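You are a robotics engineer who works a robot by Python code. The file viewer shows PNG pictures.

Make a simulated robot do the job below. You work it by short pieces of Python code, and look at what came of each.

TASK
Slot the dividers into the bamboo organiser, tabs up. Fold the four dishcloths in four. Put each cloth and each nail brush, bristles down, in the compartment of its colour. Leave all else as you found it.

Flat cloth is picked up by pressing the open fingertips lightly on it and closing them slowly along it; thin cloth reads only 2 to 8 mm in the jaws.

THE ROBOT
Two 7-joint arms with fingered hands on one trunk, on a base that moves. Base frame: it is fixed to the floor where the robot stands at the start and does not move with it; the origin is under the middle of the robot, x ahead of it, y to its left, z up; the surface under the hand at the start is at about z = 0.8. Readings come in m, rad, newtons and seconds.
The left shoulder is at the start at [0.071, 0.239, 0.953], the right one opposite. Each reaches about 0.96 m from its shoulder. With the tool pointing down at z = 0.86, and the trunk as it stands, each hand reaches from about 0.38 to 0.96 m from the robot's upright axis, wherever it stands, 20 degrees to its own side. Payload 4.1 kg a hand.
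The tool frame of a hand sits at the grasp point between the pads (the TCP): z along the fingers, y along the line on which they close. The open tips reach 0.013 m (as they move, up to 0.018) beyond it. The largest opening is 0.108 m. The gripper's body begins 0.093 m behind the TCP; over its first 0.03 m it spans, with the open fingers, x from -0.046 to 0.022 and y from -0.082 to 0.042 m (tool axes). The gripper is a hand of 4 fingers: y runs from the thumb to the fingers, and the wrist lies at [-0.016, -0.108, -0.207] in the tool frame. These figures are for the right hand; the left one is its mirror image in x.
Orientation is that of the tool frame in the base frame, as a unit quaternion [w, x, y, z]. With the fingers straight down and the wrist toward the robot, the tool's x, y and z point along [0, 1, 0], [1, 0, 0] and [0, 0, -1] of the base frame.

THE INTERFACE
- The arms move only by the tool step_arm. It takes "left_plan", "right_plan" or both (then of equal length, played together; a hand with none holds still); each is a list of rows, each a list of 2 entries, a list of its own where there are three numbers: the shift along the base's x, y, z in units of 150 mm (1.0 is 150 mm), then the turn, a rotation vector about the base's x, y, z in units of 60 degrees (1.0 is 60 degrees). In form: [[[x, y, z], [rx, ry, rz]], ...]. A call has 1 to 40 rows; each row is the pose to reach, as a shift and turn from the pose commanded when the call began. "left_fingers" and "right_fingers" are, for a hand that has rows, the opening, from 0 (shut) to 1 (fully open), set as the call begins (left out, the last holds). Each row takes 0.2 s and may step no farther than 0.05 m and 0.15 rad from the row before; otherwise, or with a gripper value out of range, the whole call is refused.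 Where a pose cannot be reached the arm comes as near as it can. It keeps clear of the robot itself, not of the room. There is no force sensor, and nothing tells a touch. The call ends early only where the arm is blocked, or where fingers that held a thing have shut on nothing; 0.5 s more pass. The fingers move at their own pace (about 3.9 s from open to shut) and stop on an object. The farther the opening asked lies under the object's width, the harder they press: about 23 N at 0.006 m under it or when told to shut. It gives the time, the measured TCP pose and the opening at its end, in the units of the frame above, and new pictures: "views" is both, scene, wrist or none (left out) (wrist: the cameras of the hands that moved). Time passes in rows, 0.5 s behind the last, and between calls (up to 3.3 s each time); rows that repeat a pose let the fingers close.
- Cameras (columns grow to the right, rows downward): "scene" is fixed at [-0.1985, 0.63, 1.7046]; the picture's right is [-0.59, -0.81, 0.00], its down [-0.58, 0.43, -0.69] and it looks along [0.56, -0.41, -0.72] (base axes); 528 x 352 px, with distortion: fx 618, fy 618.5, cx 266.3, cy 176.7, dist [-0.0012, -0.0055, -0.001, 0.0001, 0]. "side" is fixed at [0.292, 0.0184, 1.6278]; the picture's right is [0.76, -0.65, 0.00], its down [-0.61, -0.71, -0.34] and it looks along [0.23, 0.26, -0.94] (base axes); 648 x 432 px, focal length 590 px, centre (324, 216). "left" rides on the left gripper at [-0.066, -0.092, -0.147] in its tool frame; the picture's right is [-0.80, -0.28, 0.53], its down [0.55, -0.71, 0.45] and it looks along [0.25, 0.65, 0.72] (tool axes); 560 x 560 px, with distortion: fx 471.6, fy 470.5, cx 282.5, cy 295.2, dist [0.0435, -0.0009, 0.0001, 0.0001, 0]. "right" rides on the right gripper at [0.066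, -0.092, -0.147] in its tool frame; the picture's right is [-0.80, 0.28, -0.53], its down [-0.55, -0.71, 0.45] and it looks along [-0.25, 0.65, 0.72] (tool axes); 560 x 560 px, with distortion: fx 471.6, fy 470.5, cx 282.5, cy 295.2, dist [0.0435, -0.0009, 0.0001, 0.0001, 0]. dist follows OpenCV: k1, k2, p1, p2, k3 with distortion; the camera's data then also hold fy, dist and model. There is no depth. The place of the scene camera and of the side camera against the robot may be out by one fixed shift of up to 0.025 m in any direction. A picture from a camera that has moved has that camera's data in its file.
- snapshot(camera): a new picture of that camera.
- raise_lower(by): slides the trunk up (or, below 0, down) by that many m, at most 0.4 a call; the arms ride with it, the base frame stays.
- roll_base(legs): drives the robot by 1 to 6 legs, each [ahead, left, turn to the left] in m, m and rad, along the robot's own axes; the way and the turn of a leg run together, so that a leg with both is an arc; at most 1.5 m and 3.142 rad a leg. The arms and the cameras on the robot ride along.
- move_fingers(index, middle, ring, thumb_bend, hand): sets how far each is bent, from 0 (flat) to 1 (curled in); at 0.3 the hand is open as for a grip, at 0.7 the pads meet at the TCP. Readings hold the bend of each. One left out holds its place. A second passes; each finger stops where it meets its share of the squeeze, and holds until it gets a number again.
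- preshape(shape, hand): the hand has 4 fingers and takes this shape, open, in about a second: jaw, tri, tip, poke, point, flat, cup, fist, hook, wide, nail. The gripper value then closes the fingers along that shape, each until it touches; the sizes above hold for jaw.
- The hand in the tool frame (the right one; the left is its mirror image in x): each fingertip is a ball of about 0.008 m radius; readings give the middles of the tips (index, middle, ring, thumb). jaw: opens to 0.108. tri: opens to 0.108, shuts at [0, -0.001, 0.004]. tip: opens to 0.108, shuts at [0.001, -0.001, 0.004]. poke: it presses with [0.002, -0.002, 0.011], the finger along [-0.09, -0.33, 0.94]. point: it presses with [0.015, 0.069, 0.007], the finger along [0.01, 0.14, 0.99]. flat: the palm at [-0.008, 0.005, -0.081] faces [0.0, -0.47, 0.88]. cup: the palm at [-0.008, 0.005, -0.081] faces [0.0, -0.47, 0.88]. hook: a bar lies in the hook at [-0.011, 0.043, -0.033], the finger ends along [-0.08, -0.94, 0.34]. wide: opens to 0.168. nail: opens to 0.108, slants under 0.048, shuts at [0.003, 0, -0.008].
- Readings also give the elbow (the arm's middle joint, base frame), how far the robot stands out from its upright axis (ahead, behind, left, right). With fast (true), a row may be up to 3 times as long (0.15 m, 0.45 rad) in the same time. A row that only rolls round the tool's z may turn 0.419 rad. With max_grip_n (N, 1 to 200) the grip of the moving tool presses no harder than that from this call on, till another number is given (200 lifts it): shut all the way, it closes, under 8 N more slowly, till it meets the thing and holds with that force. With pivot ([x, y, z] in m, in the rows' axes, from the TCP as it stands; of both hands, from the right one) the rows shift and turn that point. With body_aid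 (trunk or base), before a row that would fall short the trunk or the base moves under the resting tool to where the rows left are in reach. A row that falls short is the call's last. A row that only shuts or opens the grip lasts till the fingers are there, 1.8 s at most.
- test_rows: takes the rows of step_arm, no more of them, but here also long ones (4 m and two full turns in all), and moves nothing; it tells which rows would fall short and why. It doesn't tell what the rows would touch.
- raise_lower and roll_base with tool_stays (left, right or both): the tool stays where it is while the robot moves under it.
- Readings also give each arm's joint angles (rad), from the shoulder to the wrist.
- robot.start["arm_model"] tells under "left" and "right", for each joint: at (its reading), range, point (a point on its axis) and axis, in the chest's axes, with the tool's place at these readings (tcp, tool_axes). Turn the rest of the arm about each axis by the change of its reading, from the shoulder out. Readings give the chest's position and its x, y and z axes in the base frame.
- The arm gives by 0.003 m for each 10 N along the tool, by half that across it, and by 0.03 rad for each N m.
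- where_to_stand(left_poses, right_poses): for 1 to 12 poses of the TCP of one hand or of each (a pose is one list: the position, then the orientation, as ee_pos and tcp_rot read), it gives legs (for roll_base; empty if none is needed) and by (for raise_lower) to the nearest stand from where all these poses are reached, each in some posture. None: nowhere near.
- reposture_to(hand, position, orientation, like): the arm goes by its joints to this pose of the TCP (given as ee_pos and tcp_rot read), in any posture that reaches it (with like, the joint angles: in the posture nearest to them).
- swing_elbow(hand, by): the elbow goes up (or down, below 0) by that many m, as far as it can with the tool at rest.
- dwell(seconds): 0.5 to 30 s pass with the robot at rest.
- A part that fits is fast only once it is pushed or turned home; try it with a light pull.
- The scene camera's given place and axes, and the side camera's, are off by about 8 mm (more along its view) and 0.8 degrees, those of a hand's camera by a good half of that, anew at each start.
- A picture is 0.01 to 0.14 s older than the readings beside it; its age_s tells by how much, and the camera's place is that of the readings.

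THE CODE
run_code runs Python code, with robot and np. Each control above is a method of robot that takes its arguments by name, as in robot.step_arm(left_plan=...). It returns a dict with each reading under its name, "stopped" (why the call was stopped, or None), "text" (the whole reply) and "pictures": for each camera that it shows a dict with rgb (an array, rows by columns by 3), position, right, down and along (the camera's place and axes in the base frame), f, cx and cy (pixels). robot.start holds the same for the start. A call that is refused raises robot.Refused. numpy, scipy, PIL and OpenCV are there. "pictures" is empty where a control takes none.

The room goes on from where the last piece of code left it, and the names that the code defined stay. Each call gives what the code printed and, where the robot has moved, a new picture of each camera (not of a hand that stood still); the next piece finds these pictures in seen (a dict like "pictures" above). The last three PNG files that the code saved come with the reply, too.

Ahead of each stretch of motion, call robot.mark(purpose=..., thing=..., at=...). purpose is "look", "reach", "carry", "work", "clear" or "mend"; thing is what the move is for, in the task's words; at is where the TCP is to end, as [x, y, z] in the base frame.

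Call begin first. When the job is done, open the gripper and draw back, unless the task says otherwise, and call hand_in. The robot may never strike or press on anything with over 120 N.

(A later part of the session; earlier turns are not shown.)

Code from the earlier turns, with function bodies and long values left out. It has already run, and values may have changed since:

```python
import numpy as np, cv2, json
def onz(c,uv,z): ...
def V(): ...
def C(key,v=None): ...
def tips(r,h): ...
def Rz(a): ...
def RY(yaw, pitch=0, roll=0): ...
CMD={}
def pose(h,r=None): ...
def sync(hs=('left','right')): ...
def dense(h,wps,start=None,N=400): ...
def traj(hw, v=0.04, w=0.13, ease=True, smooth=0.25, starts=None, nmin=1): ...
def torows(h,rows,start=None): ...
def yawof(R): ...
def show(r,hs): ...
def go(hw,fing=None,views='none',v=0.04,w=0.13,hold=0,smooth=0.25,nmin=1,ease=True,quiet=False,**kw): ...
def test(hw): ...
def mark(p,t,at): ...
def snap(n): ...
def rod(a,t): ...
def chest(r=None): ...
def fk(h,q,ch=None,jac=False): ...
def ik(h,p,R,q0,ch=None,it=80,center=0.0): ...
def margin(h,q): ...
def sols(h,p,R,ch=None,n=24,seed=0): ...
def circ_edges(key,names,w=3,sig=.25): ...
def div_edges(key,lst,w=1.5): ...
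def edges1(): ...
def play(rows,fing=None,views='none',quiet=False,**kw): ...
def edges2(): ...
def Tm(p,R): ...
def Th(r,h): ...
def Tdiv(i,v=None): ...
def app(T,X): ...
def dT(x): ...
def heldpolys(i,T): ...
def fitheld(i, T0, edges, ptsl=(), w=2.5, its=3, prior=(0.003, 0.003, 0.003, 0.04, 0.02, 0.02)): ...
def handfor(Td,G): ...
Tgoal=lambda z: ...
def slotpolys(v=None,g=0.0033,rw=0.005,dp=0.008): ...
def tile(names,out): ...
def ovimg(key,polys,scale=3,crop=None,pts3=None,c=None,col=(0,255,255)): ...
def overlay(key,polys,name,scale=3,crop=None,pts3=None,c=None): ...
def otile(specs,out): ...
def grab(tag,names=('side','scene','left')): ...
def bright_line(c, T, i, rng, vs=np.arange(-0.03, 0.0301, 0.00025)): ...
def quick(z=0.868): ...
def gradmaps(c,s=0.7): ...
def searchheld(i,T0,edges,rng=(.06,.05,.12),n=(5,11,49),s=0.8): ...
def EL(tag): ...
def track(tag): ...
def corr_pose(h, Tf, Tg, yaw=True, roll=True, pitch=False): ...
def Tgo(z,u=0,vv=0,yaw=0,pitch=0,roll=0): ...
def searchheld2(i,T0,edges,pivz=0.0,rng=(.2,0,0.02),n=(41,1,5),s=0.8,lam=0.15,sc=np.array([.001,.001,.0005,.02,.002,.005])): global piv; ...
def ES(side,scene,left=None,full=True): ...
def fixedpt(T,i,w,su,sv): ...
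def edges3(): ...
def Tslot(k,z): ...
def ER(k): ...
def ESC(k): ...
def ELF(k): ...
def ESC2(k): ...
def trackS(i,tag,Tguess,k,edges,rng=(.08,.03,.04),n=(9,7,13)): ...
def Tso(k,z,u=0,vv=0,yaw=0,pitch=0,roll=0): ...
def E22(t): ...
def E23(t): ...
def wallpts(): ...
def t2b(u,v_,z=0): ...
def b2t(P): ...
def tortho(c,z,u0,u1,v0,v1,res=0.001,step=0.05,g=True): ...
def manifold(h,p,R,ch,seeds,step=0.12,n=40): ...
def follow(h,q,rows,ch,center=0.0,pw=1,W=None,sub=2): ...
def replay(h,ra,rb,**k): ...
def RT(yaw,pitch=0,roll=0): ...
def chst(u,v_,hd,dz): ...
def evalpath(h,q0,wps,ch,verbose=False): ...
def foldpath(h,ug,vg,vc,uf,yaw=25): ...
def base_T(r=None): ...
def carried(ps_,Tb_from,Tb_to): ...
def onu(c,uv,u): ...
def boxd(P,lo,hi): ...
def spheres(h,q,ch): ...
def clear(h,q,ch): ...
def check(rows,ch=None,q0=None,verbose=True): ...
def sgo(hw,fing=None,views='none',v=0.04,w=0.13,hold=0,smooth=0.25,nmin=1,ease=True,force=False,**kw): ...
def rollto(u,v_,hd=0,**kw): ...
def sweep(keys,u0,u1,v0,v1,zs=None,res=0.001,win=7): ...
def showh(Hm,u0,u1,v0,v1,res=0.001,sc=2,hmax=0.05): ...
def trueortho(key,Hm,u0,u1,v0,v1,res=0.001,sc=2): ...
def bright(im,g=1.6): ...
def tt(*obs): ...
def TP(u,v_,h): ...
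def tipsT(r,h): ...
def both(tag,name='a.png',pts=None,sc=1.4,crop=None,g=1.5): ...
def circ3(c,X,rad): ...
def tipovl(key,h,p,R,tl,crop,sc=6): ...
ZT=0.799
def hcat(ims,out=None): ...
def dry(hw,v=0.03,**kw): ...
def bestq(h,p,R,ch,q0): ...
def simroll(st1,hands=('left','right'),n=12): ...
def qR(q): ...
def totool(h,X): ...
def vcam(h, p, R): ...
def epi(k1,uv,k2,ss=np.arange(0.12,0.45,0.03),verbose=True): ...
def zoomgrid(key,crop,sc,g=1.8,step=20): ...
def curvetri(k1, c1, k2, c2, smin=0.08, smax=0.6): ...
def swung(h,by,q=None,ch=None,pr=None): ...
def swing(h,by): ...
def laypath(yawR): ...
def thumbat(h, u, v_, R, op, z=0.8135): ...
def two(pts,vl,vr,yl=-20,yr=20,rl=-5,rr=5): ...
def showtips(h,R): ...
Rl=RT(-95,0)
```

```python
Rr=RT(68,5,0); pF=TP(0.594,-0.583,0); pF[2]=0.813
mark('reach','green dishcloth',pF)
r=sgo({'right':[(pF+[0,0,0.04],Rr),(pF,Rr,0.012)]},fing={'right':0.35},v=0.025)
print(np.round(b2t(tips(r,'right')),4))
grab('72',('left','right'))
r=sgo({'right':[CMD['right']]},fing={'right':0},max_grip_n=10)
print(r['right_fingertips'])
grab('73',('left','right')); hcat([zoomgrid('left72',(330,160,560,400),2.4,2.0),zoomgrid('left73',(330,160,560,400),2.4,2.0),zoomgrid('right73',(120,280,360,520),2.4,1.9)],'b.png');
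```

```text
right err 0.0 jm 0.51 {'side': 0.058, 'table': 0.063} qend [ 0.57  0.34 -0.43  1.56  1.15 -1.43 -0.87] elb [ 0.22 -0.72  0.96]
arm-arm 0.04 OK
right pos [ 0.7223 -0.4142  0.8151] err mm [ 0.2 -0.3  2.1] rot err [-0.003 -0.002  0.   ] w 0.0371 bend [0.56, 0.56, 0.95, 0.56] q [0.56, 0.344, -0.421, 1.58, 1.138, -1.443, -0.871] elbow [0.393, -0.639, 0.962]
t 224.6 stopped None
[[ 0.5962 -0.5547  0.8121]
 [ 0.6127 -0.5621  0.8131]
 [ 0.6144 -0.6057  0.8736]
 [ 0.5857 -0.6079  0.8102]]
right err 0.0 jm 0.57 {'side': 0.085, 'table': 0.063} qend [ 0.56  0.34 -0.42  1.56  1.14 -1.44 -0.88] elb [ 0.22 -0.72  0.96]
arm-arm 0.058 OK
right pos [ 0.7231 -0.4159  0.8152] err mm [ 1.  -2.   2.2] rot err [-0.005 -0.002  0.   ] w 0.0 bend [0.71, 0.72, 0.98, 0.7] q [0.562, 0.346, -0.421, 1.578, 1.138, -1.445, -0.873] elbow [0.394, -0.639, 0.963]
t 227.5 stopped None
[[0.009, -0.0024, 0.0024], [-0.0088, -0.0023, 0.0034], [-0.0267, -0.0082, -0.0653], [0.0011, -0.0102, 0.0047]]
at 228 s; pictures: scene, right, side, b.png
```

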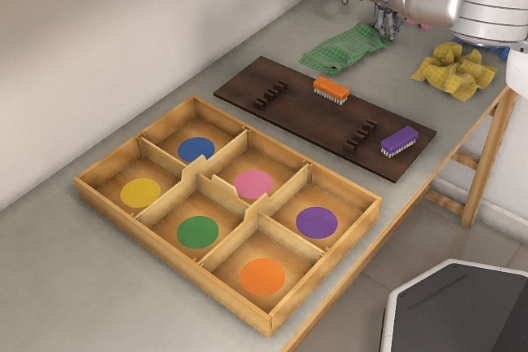

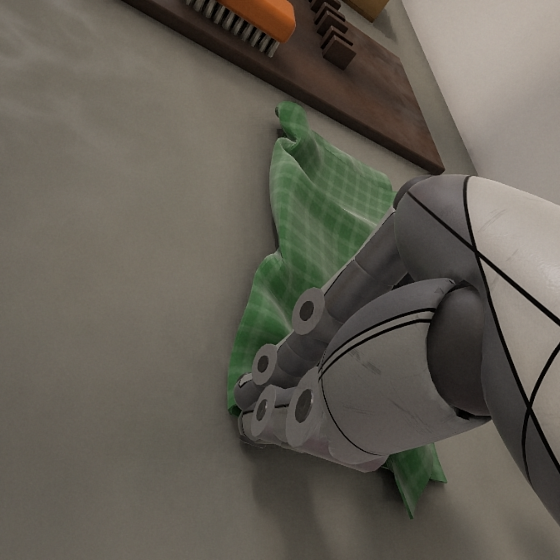

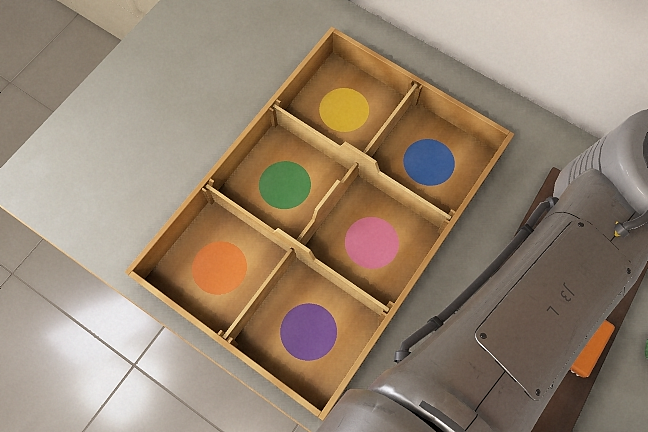

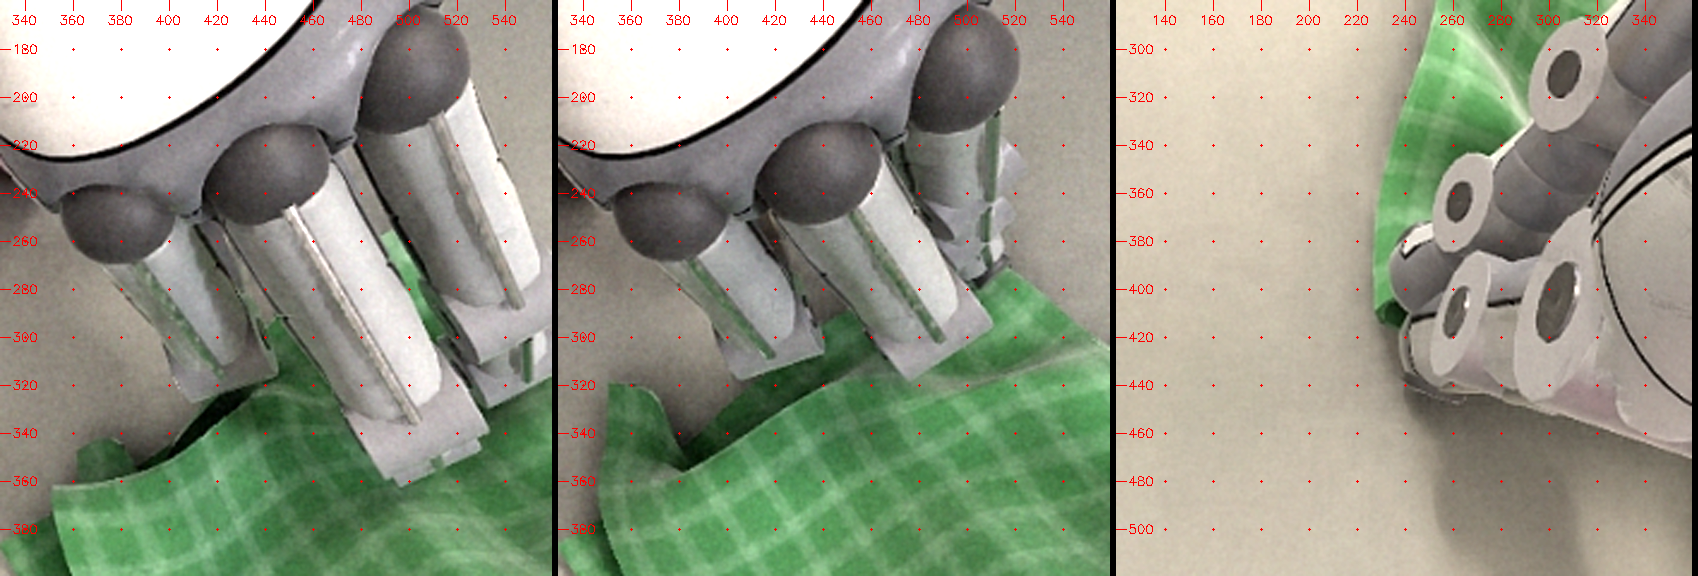

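```python
r=sgo({'right':[(TP(0.598,-0.583,0.045),RT(68,5,0))]},v=0.015)
print(r['right_fingertips'])
grab('74',('left','right','scene')); both('74',sc=1.6)
```

```text
right err 0.0 jm 0.53 {'side': 0.078, 'table': 0.067} qend [ 0.6   0.35 -0.41  1.61  1.16 -1.48 -0.82] elb [ 0.23 -0.73  0.97]
arm-arm 0.037 OK
right pos [ 0.7259 -0.4132  0.8437] err mm [-0.1 -0.3 -0.3] rot err [-0.001 -0.002  0.   ] w 0.0 bend [0.7, 0.71, 1.0, 0.7] q [0.586, 0.356, -0.407, 1.623, 1.159, -1.48, -0.822] elbow [0.401, -0.643, 0.97]
t 228.8 stopped None
[[0.0087, -0.0003, 0.0043], [-0.0087, 0.0026, 0.0031], [-0.027, -0.0059, -0.0697], [0.0007, -0.0088, 0.0055]]
at 229 s; pictures: scene, right, side, a.png
```

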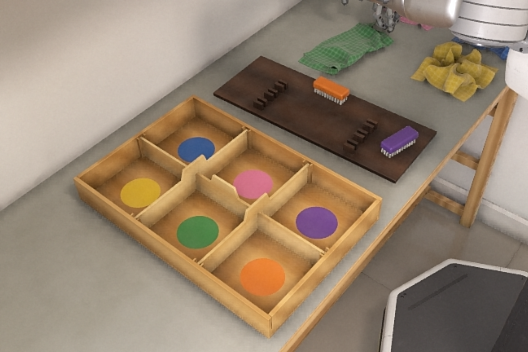

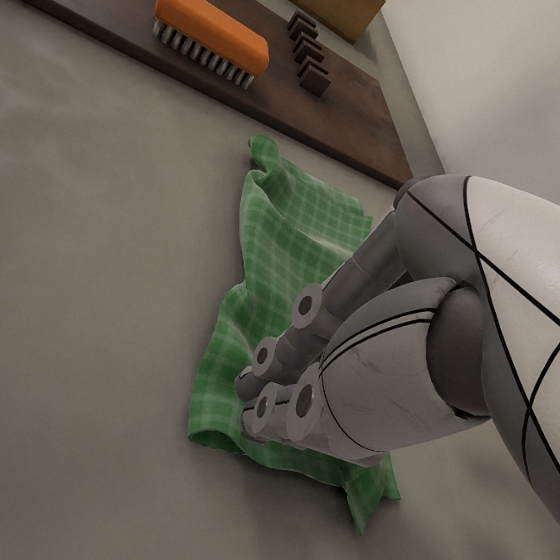

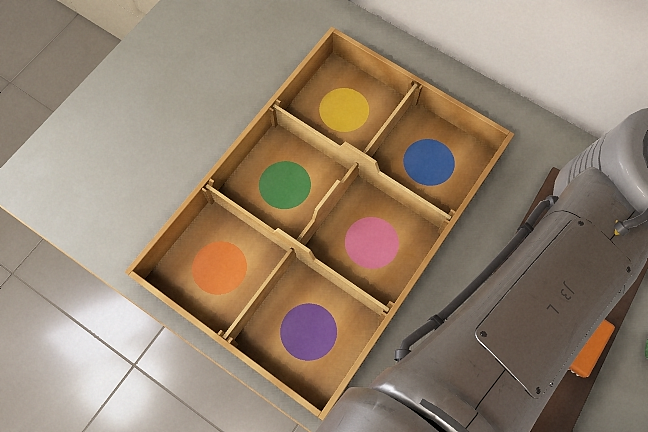

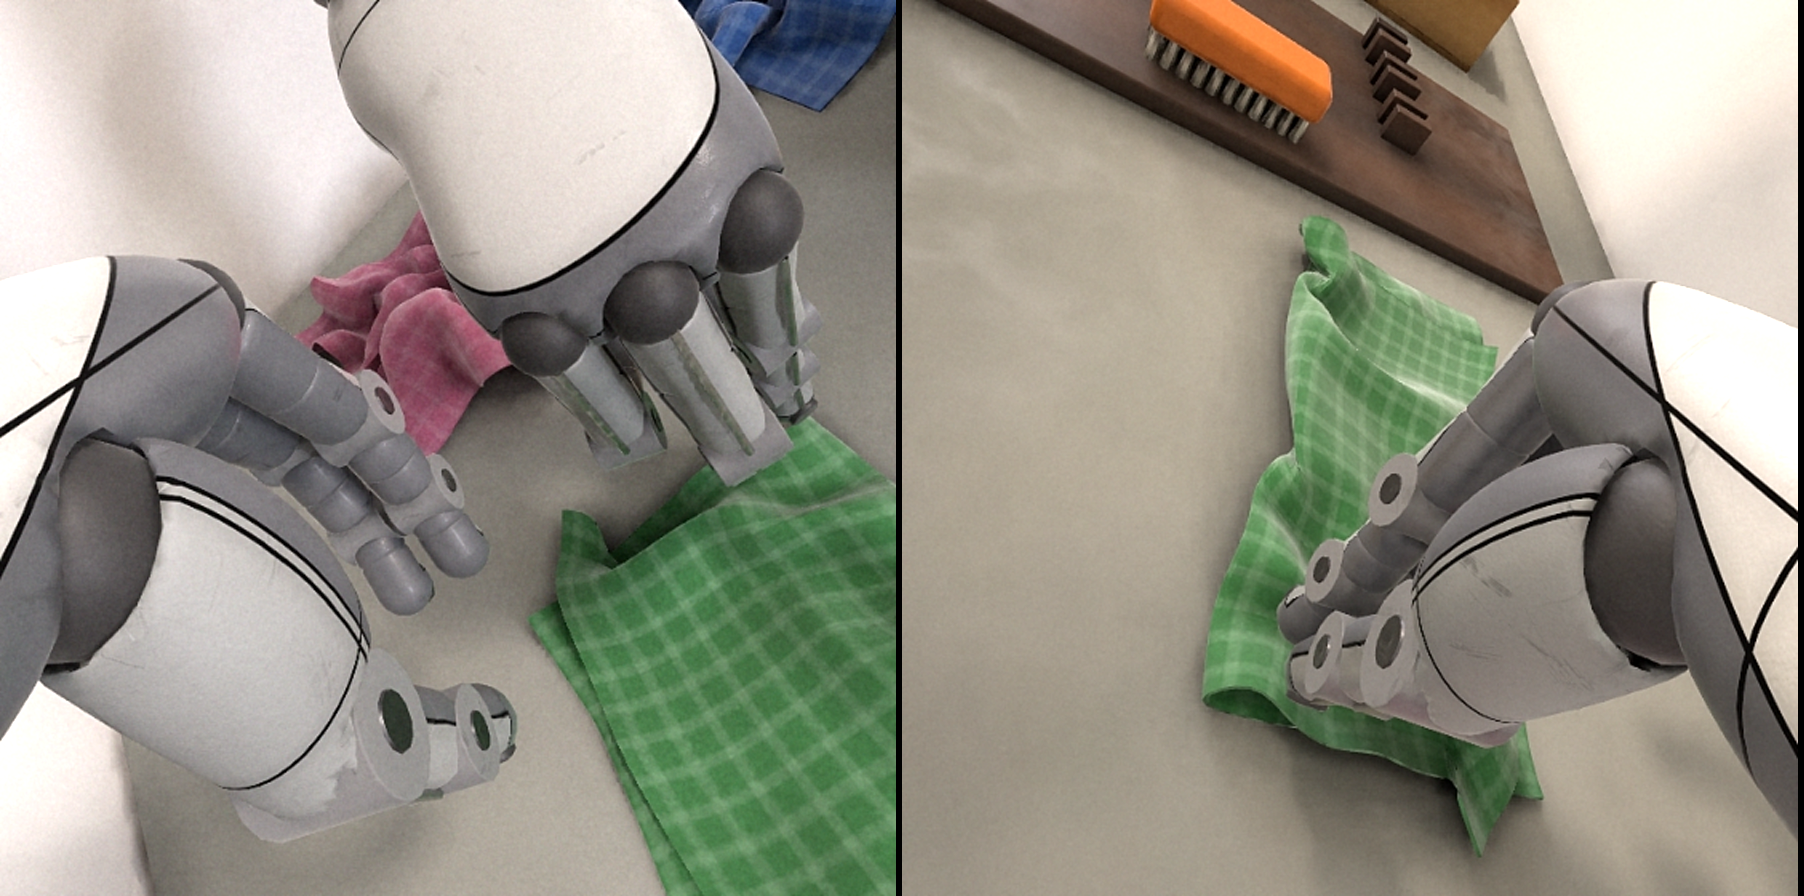

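```python
mark('mend','green dishcloth',TP(0.60,-0.41,0.10))
hw={'left':[(TP(0.70,-0.44,0.14),RT(-70,0,-10)),(TP(0.67,-0.27,0.17),RT(-35,0,-30))],'right':[(TP(0.585,-0.56,0.085),RT(50,3,0)),(TP(0.585,-0.43,0.10),RT(15,0,0))]}
r=sgo(hw,fing={'right':0.45,'left':0.4},v=0.035)
grab('75',('left','right','scene')); both('75',sc=1.6)
hcat([bright(tortho(C(k),ZT+0.005,0.52,0.80,-0.68,-0.32,res=0.0006),1.4) for k in('left75','right75','scene75')],'b.png');
```

```text
left err 0.0 jm 0.39 {'back': 0.083, 'shelf': 0.034} qend [ 1.01  1.42 -1.41  2.13  1.11 -0.35  1.08] elb [0.48 0.16 1.27]
right err 0.0 jm 0.4 {'side': 0.079, 'table': 0.048} qend [ 0.48  0.01 -0.69  1.91  0.15 -1.6   0.33] elb [ 0.22 -0.59  0.92]
arm-arm 0.042 OK
left pos [ 0.7161 -0.0923  0.9696] err mm [-0.4 -0.4  0.6] rot err [-0.003 -0.001 -0.001] w 0.0406 bend [0.54, 0.54, 0.95, 0.55] q [1.007, 1.422, -1.403, 2.138, 1.084, -0.365, 1.098] elbow [0.421, 0.278, 1.266]
right pos [ 0.674  -0.2682  0.8983] err mm [-0.7 -0.  -0.7] rot err [0.001 0.002 0.004] w 0.0464 bend [0.52, 0.52, 0.95, 0.53] q [0.564, 0.162, -0.815, 1.948, 0.264, -1.553, 0.515] elbow [0.391, -0.562, 0.941]
t 233.0 stopped None
at 233 s; pictures: scene, right, left, side, a.png, b.png
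```

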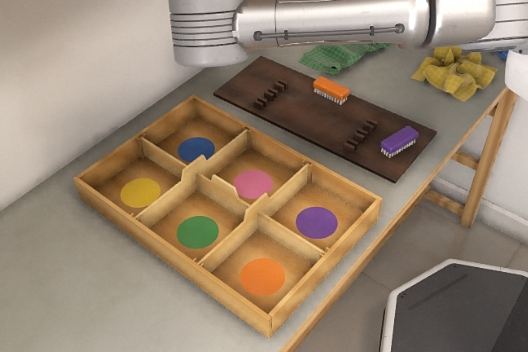

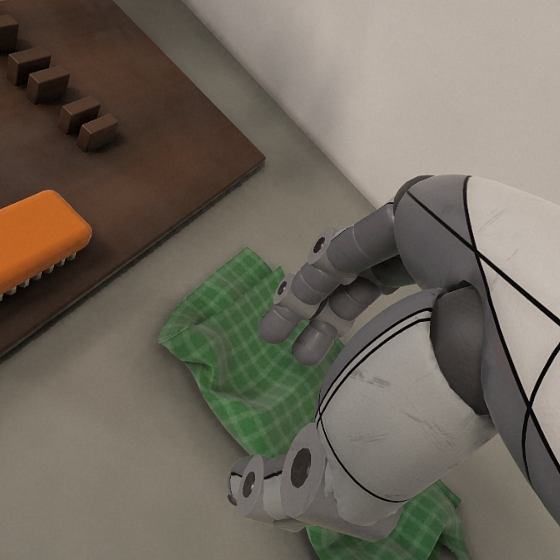

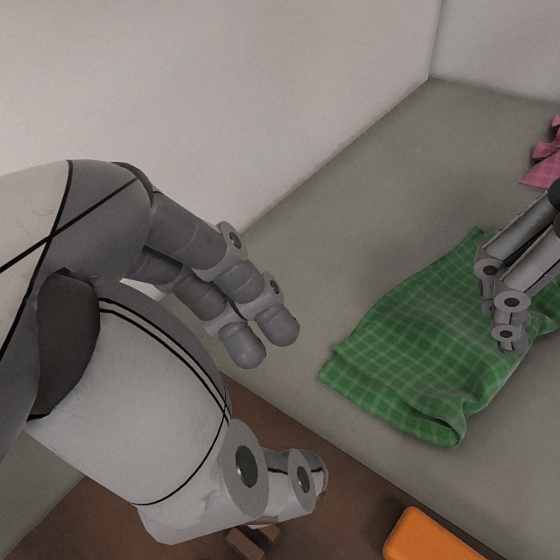

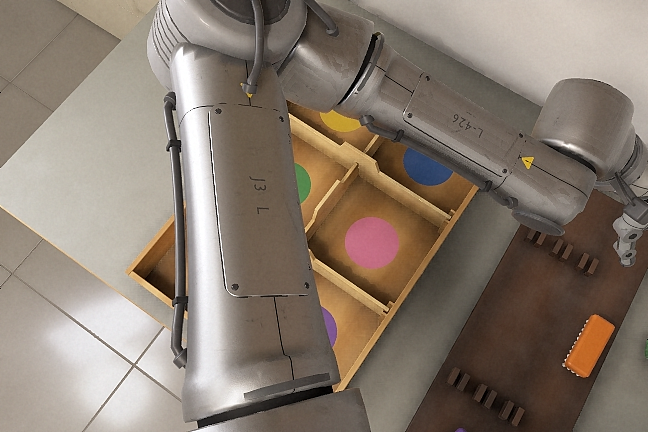

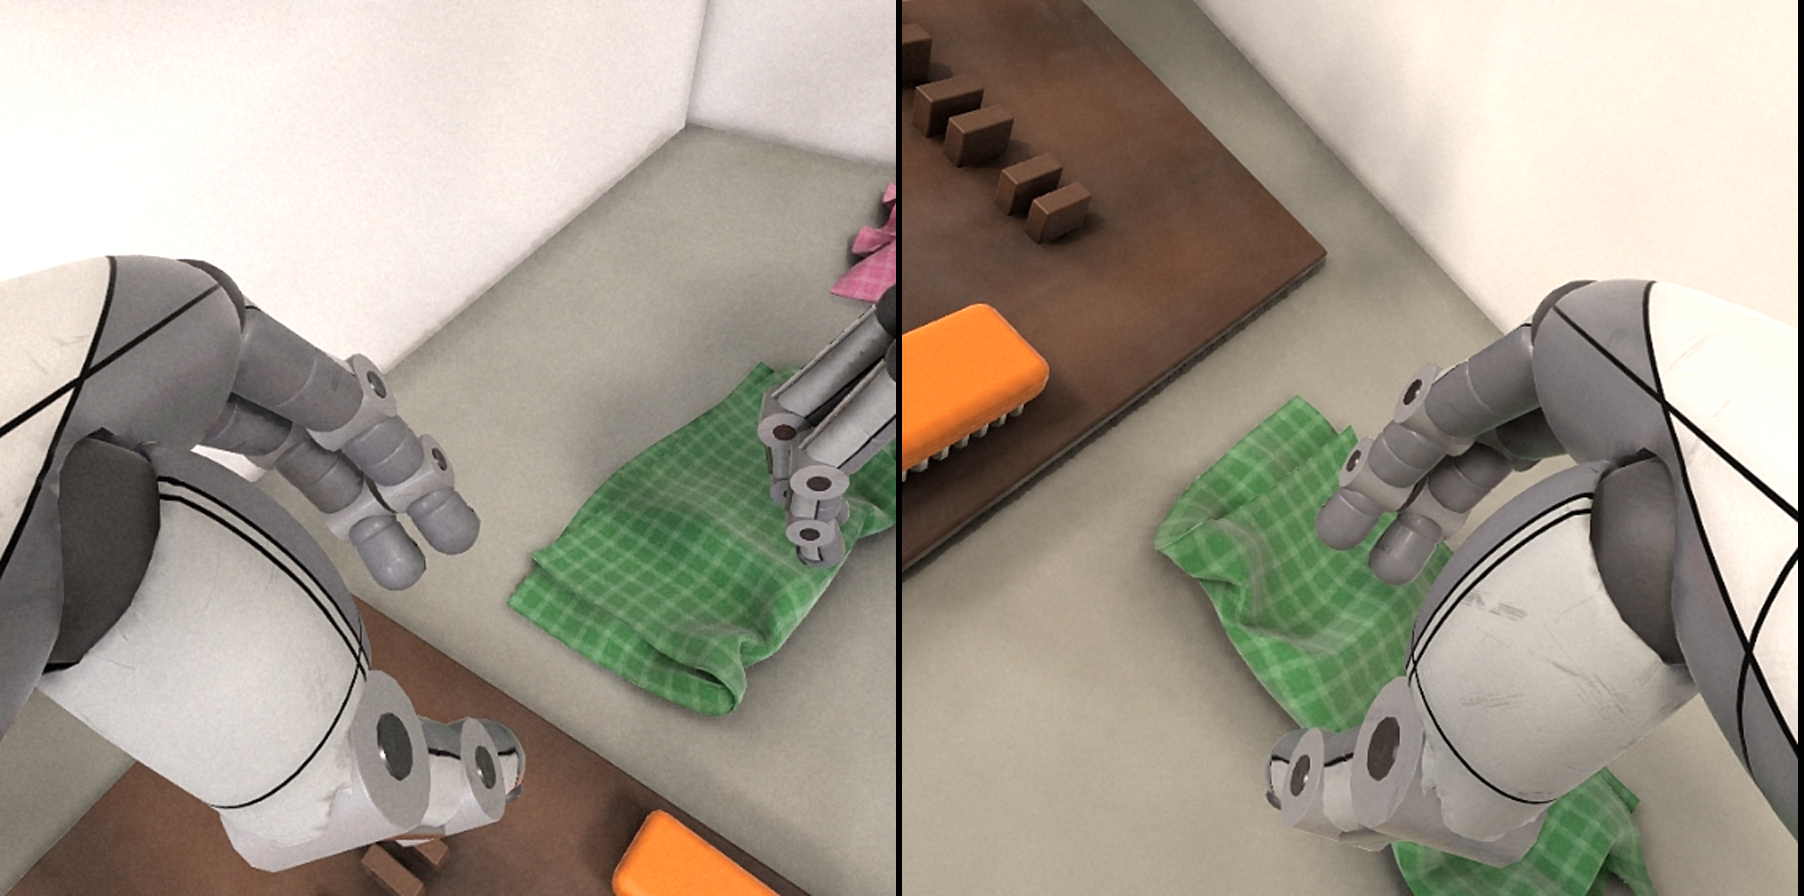

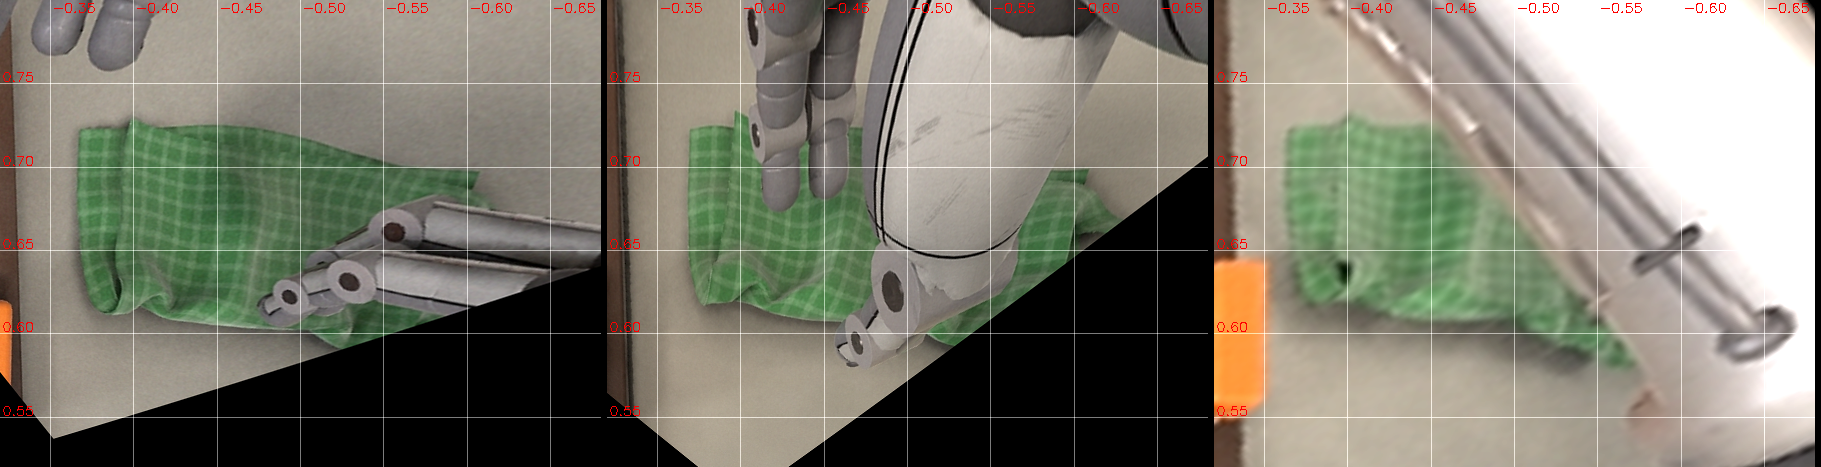

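```python
hcat([zoomgrid('left75',(380,360,520,470),6.5,1.8,10),zoomgrid('right75',(140,280,280,420),6,1.8,10)],'a.png');
```

```text
at 233 s; pictures: a.png
```

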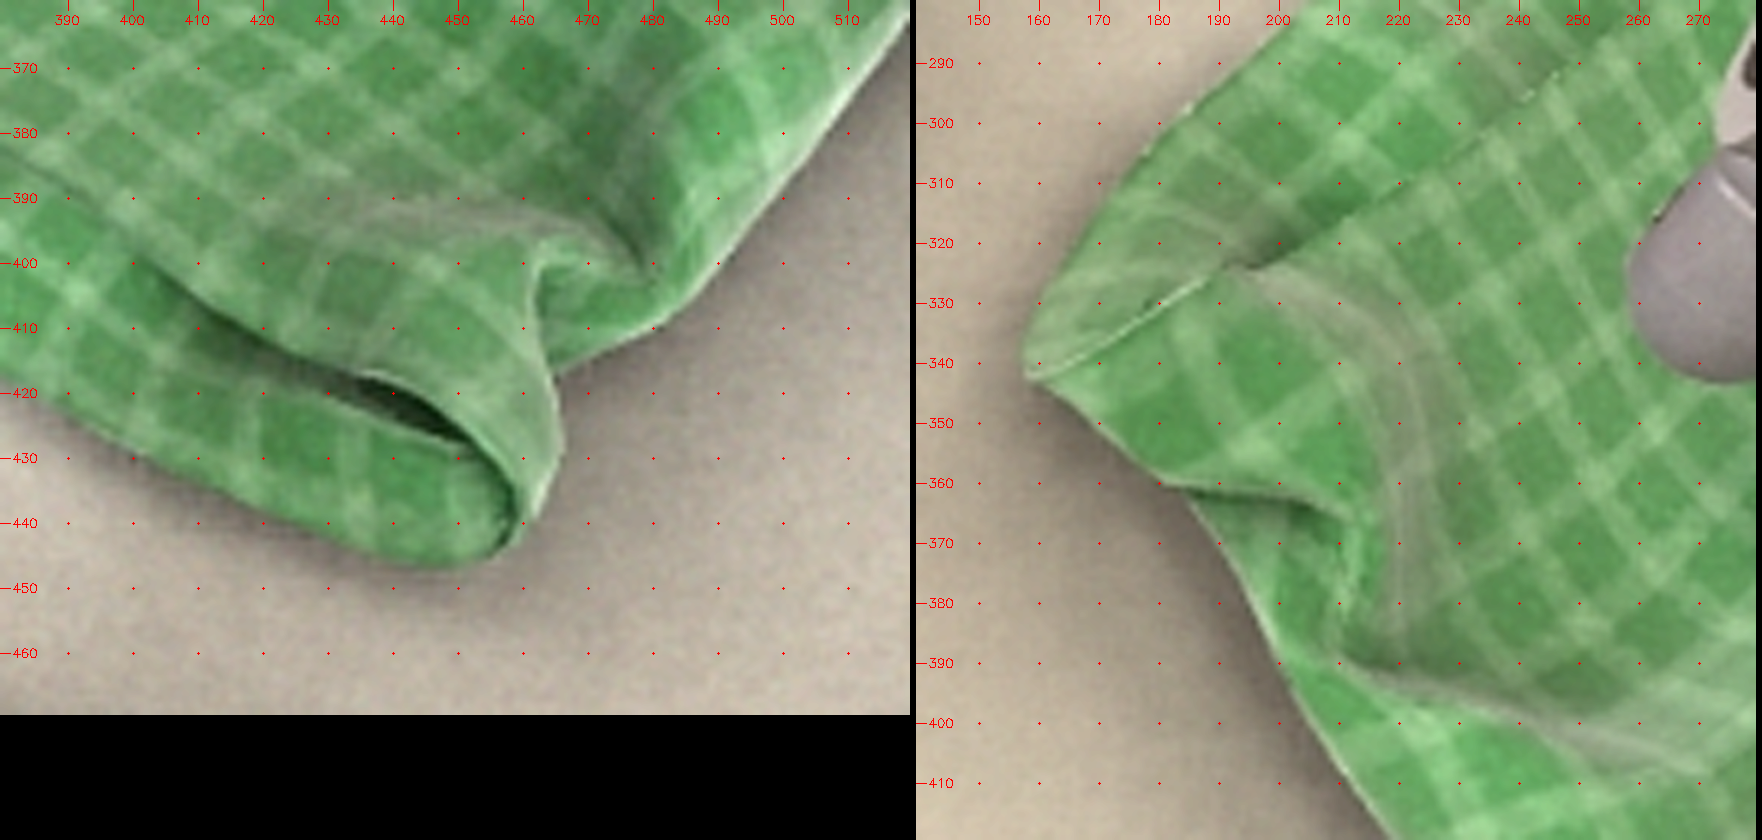

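```python
eL=[(380,383),(402,399),(420,412),(435,417),(447,422),(456,432),(459,440),(455,445)]
eR=[(247,292),(225,308),(210,316),(195,324),(190,324),(175,334),(159,342),(157.5,339)]
curvetri('right75',eR,'left75',eL,0.15,0.35)
tt(('left75',(462,401)),('right75',(211,365))); tt(('left75',(479,402)),('right75',(209,388)));
```

```text
(247, 292) [ 0.682 -0.393  0.017] res 10.5 toolL [-0.003  0.081  0.18 ]
(225, 308) [ 0.668 -0.391  0.006] res 0.3 toolL [-0.004  0.067  0.192]
(210, 316) [ 0.653 -0.388  0.009] res 0.2 toolL [-0.01   0.054  0.193]
(195, 324) [ 0.638 -0.385  0.014] res 0.0 toolL [-0.018  0.04   0.192]
(190, 324) [ 0.631 -0.383  0.02 ] res 0.2 toolL [-0.023  0.033  0.188]
(175, 334) [ 0.619 -0.382  0.021] res 0.2 toolL [-0.029  0.022  0.189]
(159, 342) [ 0.613 -0.379  0.014] res 0.0 toolL [-0.026  0.015  0.196]
(157.5, 339) [ 0.613 -0.377  0.015] res 0.2 toolL [-0.026  0.014  0.195]
[ 0.6234 -0.4081  0.0165] [array([-0.2, -0.9]), array([-1.1,  0.1])]
[ 0.6138 -0.4163  0.0136] [array([-0.2, -0.8]), array([-1. ,  0.1])]
at 233 s; pictures: none, as the robot has not moved
```

```python
Rr=RT(3,2,0); pF=TP(0.626,-0.395,0); pF[2]=0.8155
mark('reach','green dishcloth',pF)
swing('left',-0.10)
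r=sgo({'right':[(pF+[0,0,0.04],Rr),(pF,Rr,0.012)]},fing={'right':0.36},v=0.025)
print(np.round(b2t(tips(r,'right')),4))
grab('76',('left','right'))
r=sgo({'right':[CMD['right']]},fing={'right':0},max_grip_n=10)
print(r['right_fingertips'])
grab('77',('left','right')); hcat([zoomgrid('left76',(360,320,540,500),3.3,2.0),zoomgrid('left77',(360,320,540,500),3.3,2.0),zoomgrid('right77',(160,300,360,500),3,1.9)],'b.png');
```

```text
elbow [0.453 0.172 1.17 ] [0.579, 1.274, -0.784, 2.135, 1.203, -0.691, 0.864] None [-0.4 -0.7 -0. ]
right err 0.0 jm 0.43 {'table': 0.052, 'rack': 0.045} qend [ 0.53  0.04 -0.91  1.61  0.01 -1.33  0.73] elb [ 0.24 -0.59  0.93]
arm-arm 0.143 OK
right pos [ 0.7051 -0.2245  0.8147] err mm [-0.4 -0.6 -0.8] rot err [-0.001  0.002  0.005] w 0.0374 bend [0.55, 0.56, 0.95, 0.57] q [0.621, 0.138, -1.04, 1.639, 0.091, -1.319, 0.883] elbow [0.405, -0.546, 0.95]
t 236.2 stopped None
[[ 0.6519 -0.3847  0.812 ]
 [ 0.6535 -0.4019  0.8122]
 [ 0.6179 -0.4228  0.8745]
 [ 0.5987 -0.3992  0.8111]]
right err 0.0 jm 0.53 {'table': 0.066, 'rack': 0.045} qend [ 0.62  0.13 -1.04  1.63  0.09 -1.31  0.89] elb [ 0.26 -0.63  0.95]
arm-arm 0.155 OK
right pos [ 0.7052 -0.2243  0.8159] err mm [-0.3 -0.4  0.4] rot err [-0.004 -0.002  0.005] w 0.0 bend [0.7, 0.7, 0.98, 0.7] q [0.623, 0.138, -1.04, 1.641, 0.091, -1.321, 0.883] elbow [0.405, -0.546, 0.95]
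t 238.5 stopped None
[[0.0098, 0.0018, 0.0047], [-0.0089, 0.0071, 0.005], [-0.0266, -0.0074, -0.0652], [0.0, -0.0122, 0.0046]]
at 238 s; pictures: scene, right, side, b.png
```

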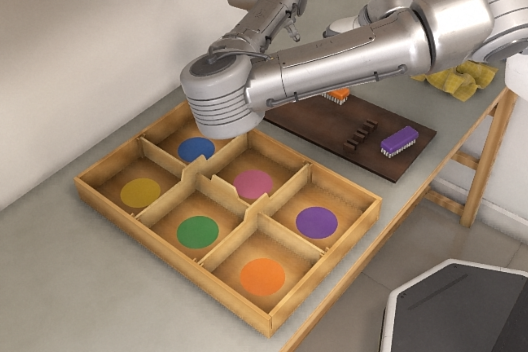

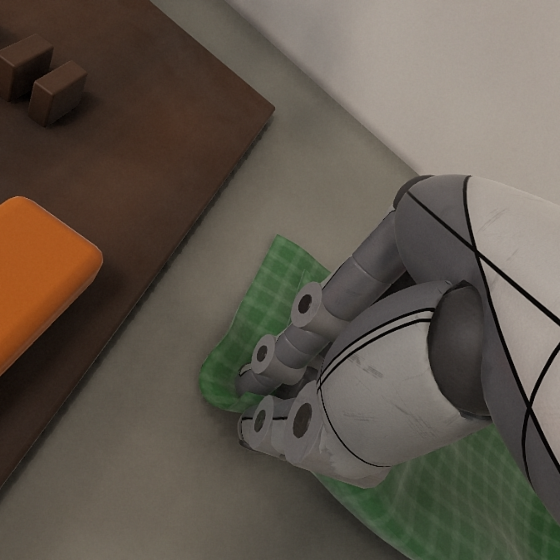

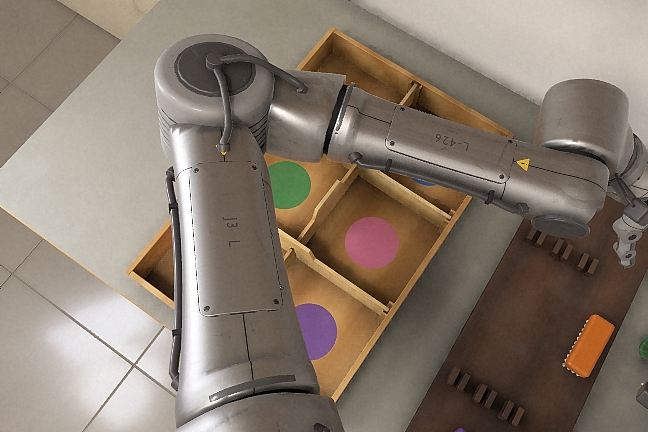

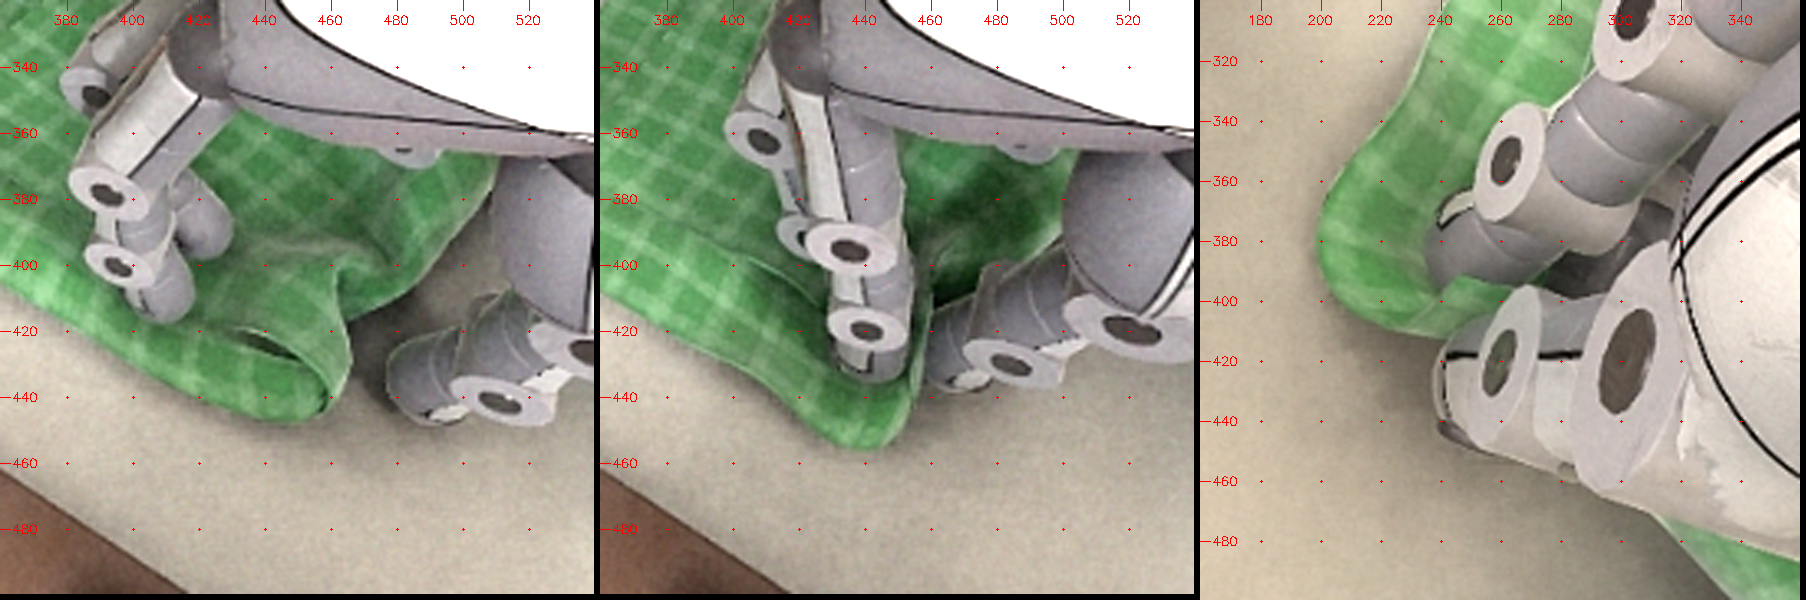

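```python
mark('work','green dishcloth',TP(0.64,-0.55,0.23))
hw={'right':[(TP(0.63,-0.43,0.09),RT(5,0,10)),(TP(0.64,-0.55,0.23),RT(10,0,40))],'left':[(TP(0.66,-0.28,0.17),RT(-30,0,-32)),(TP(0.64,-0.36,0.16),RT(-15,0,-40))]}
r=sgo(hw,v=0.025,hold=1)
print(r['right_fingertips'])
grab('78',('left','right','scene')); both('78',sc=1.6)
```

```text
right err 0.0 jm 0.54 {'side': 0.04, 'table': 0.07, 'rack': 0.052} qend [ 0.73  0.46 -0.37  1.79  1.19 -1.34  0.59] elb [ 0.26 -0.76  1.02]
left err 0.0 jm 0.3 {'org': 0.082} qend [ 0.42  0.93 -0.71  2.21  0.55 -0.92  1.5 ] elb [0.44 0.11 1.04]
arm-arm 0.153 OK
right pos [ 0.7579 -0.371   1.0292] err mm [-0.3 -0.6  0.2] rot err [ 0.001 -0.002 -0.005] w 0.0 bend [0.69, 0.7, 1.0, 0.7] q [0.73, 0.49, -0.394, 1.813, 1.204, -1.309, 0.611] elbow [0.438, -0.683, 1.026]
left pos [ 0.7099 -0.187   0.959 ] err mm [-0.3 -0.5  0. ] rot err [-0.001 -0.002  0.001] w 0.0406 bend [0.54, 0.54, 0.95, 0.55] q [0.403, 0.922, -0.698, 2.227, 0.539, -0.927, 1.499] elbow [0.388, 0.219, 1.041]
t 241.8 stopped None
[[0.0107, 0.0032, 0.0037], [-0.0089, 0.0071, 0.005], [-0.0271, -0.0051, -0.0709], [0.0, -0.0122, 0.0046]]
at 242 s; pictures: scene, right, left, side, a.png
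```

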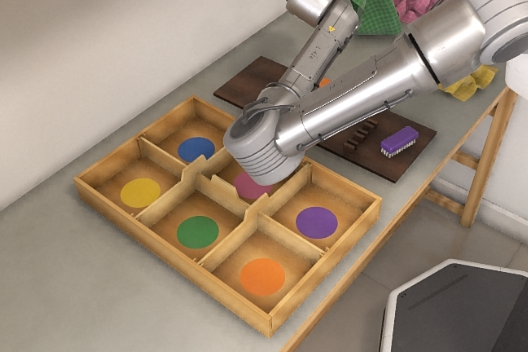

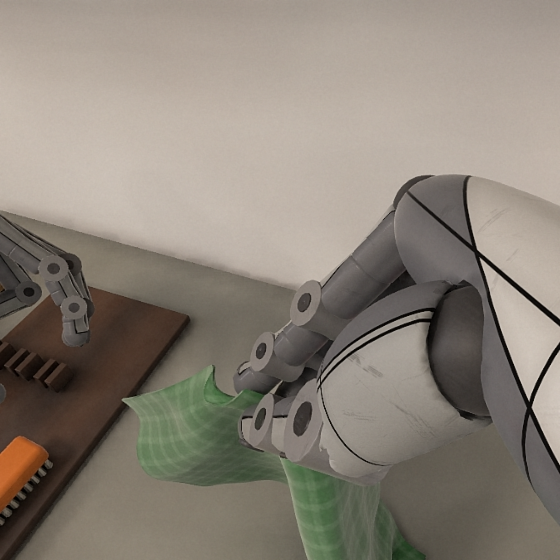

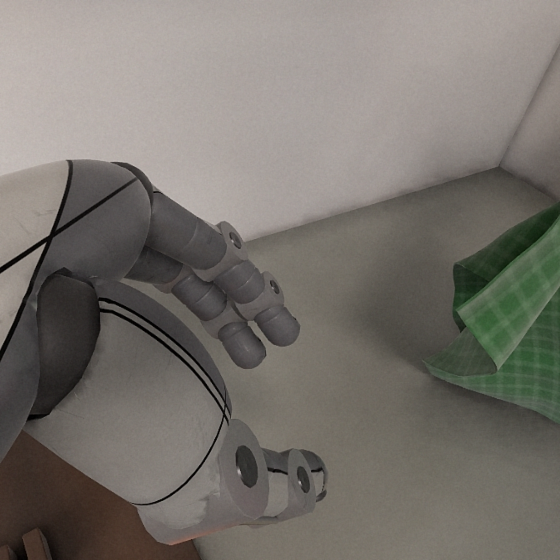

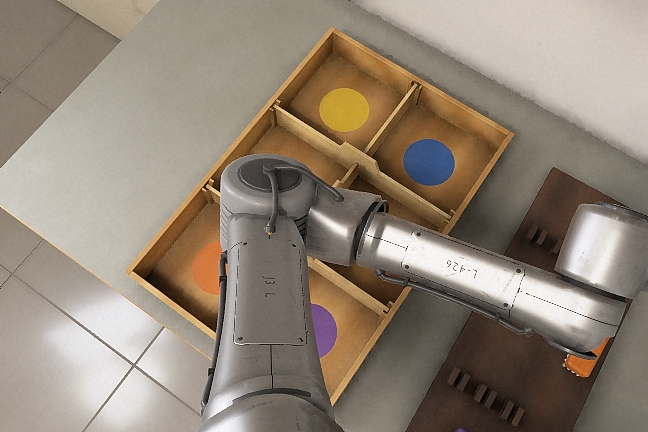

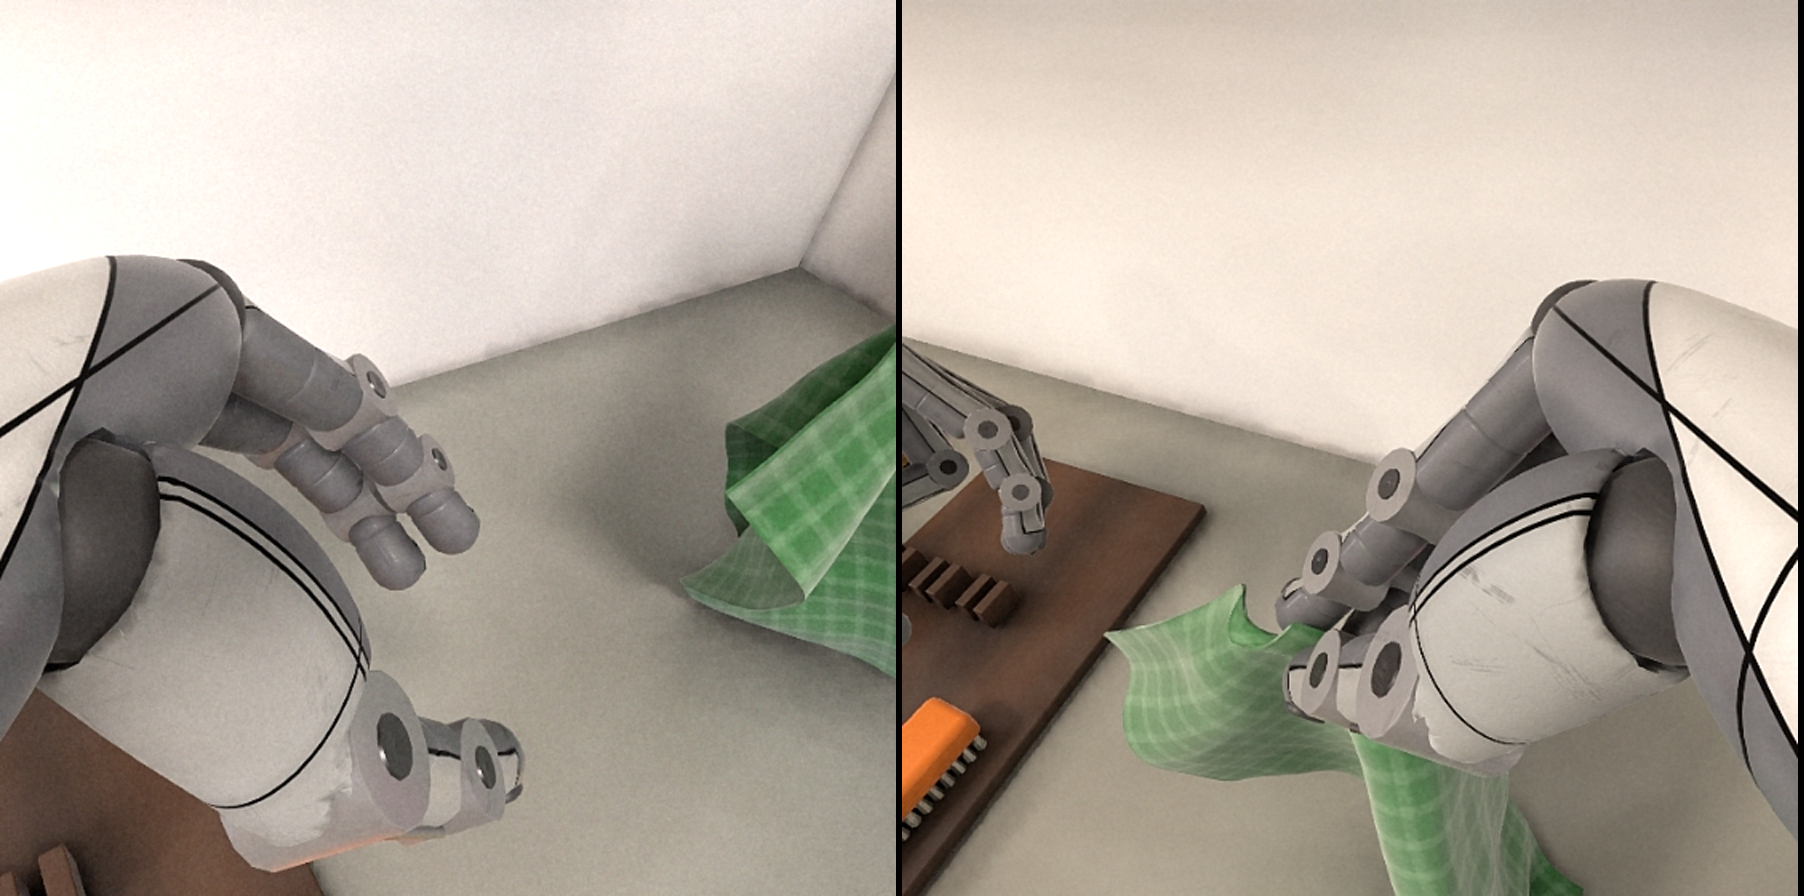

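```python
hcat([zoomgrid('left78',(400,180,560,440),4,1.9),zoomgrid('right78',(100,330,440,560),3.4,1.7)],'a.png')
D_=tt(('left78',(454,309)),('right78',(127,399))); print(np.linalg.norm(TP(*D_)-pose('right')[0]))
epi('left78',(454,265),'right78',np.arange(0.26,0.40,0.02)); epi('left78',(502,373),'right78',np.arange(0.24,0.36,0.02));
```

```text
[ 0.6362 -0.4487  0.1694] [array([-0.5, -0.7]), array([-0.2,  0.6])]
0.11865025397206617
0.26 [ 0.663 -0.482  0.16 ] dR 0.101 [206. 390.]
0.28 [ 0.671 -0.496  0.148] dR 0.103 [237. 398.]
0.3 [ 0.678 -0.511  0.137] dR 0.109 [267. 406.]
0.32 [ 0.686 -0.525  0.125] dR 0.118 [295. 414.]
0.34 [ 0.694 -0.539  0.113] dR 0.13 [321. 421.]
0.36 [ 0.701 -0.554  0.101] dR 0.143 [347. 428.]
0.38 [ 0.709 -0.568  0.09 ] dR 0.158 [371. 435.]
0.4 [ 0.717 -0.582  0.078] dR 0.174 [394. 442.]
0.24 [ 0.609 -0.464  0.146] dR 0.125 [129. 472.]
0.26 [ 0.612 -0.477  0.132] dR 0.125 [161. 486.]
0.28 [ 0.616 -0.491  0.118] dR 0.129 [191. 500.]
0.3 [ 0.62  -0.505  0.104] dR 0.135 [220. 513.]
0.32 [ 0.624 -0.519  0.091] dR 0.144 [247. 526.]
0.34 [ 0.627 -0.533  0.077] dR 0.155 [273. 538.]
at 242 s; pictures: a.png
```

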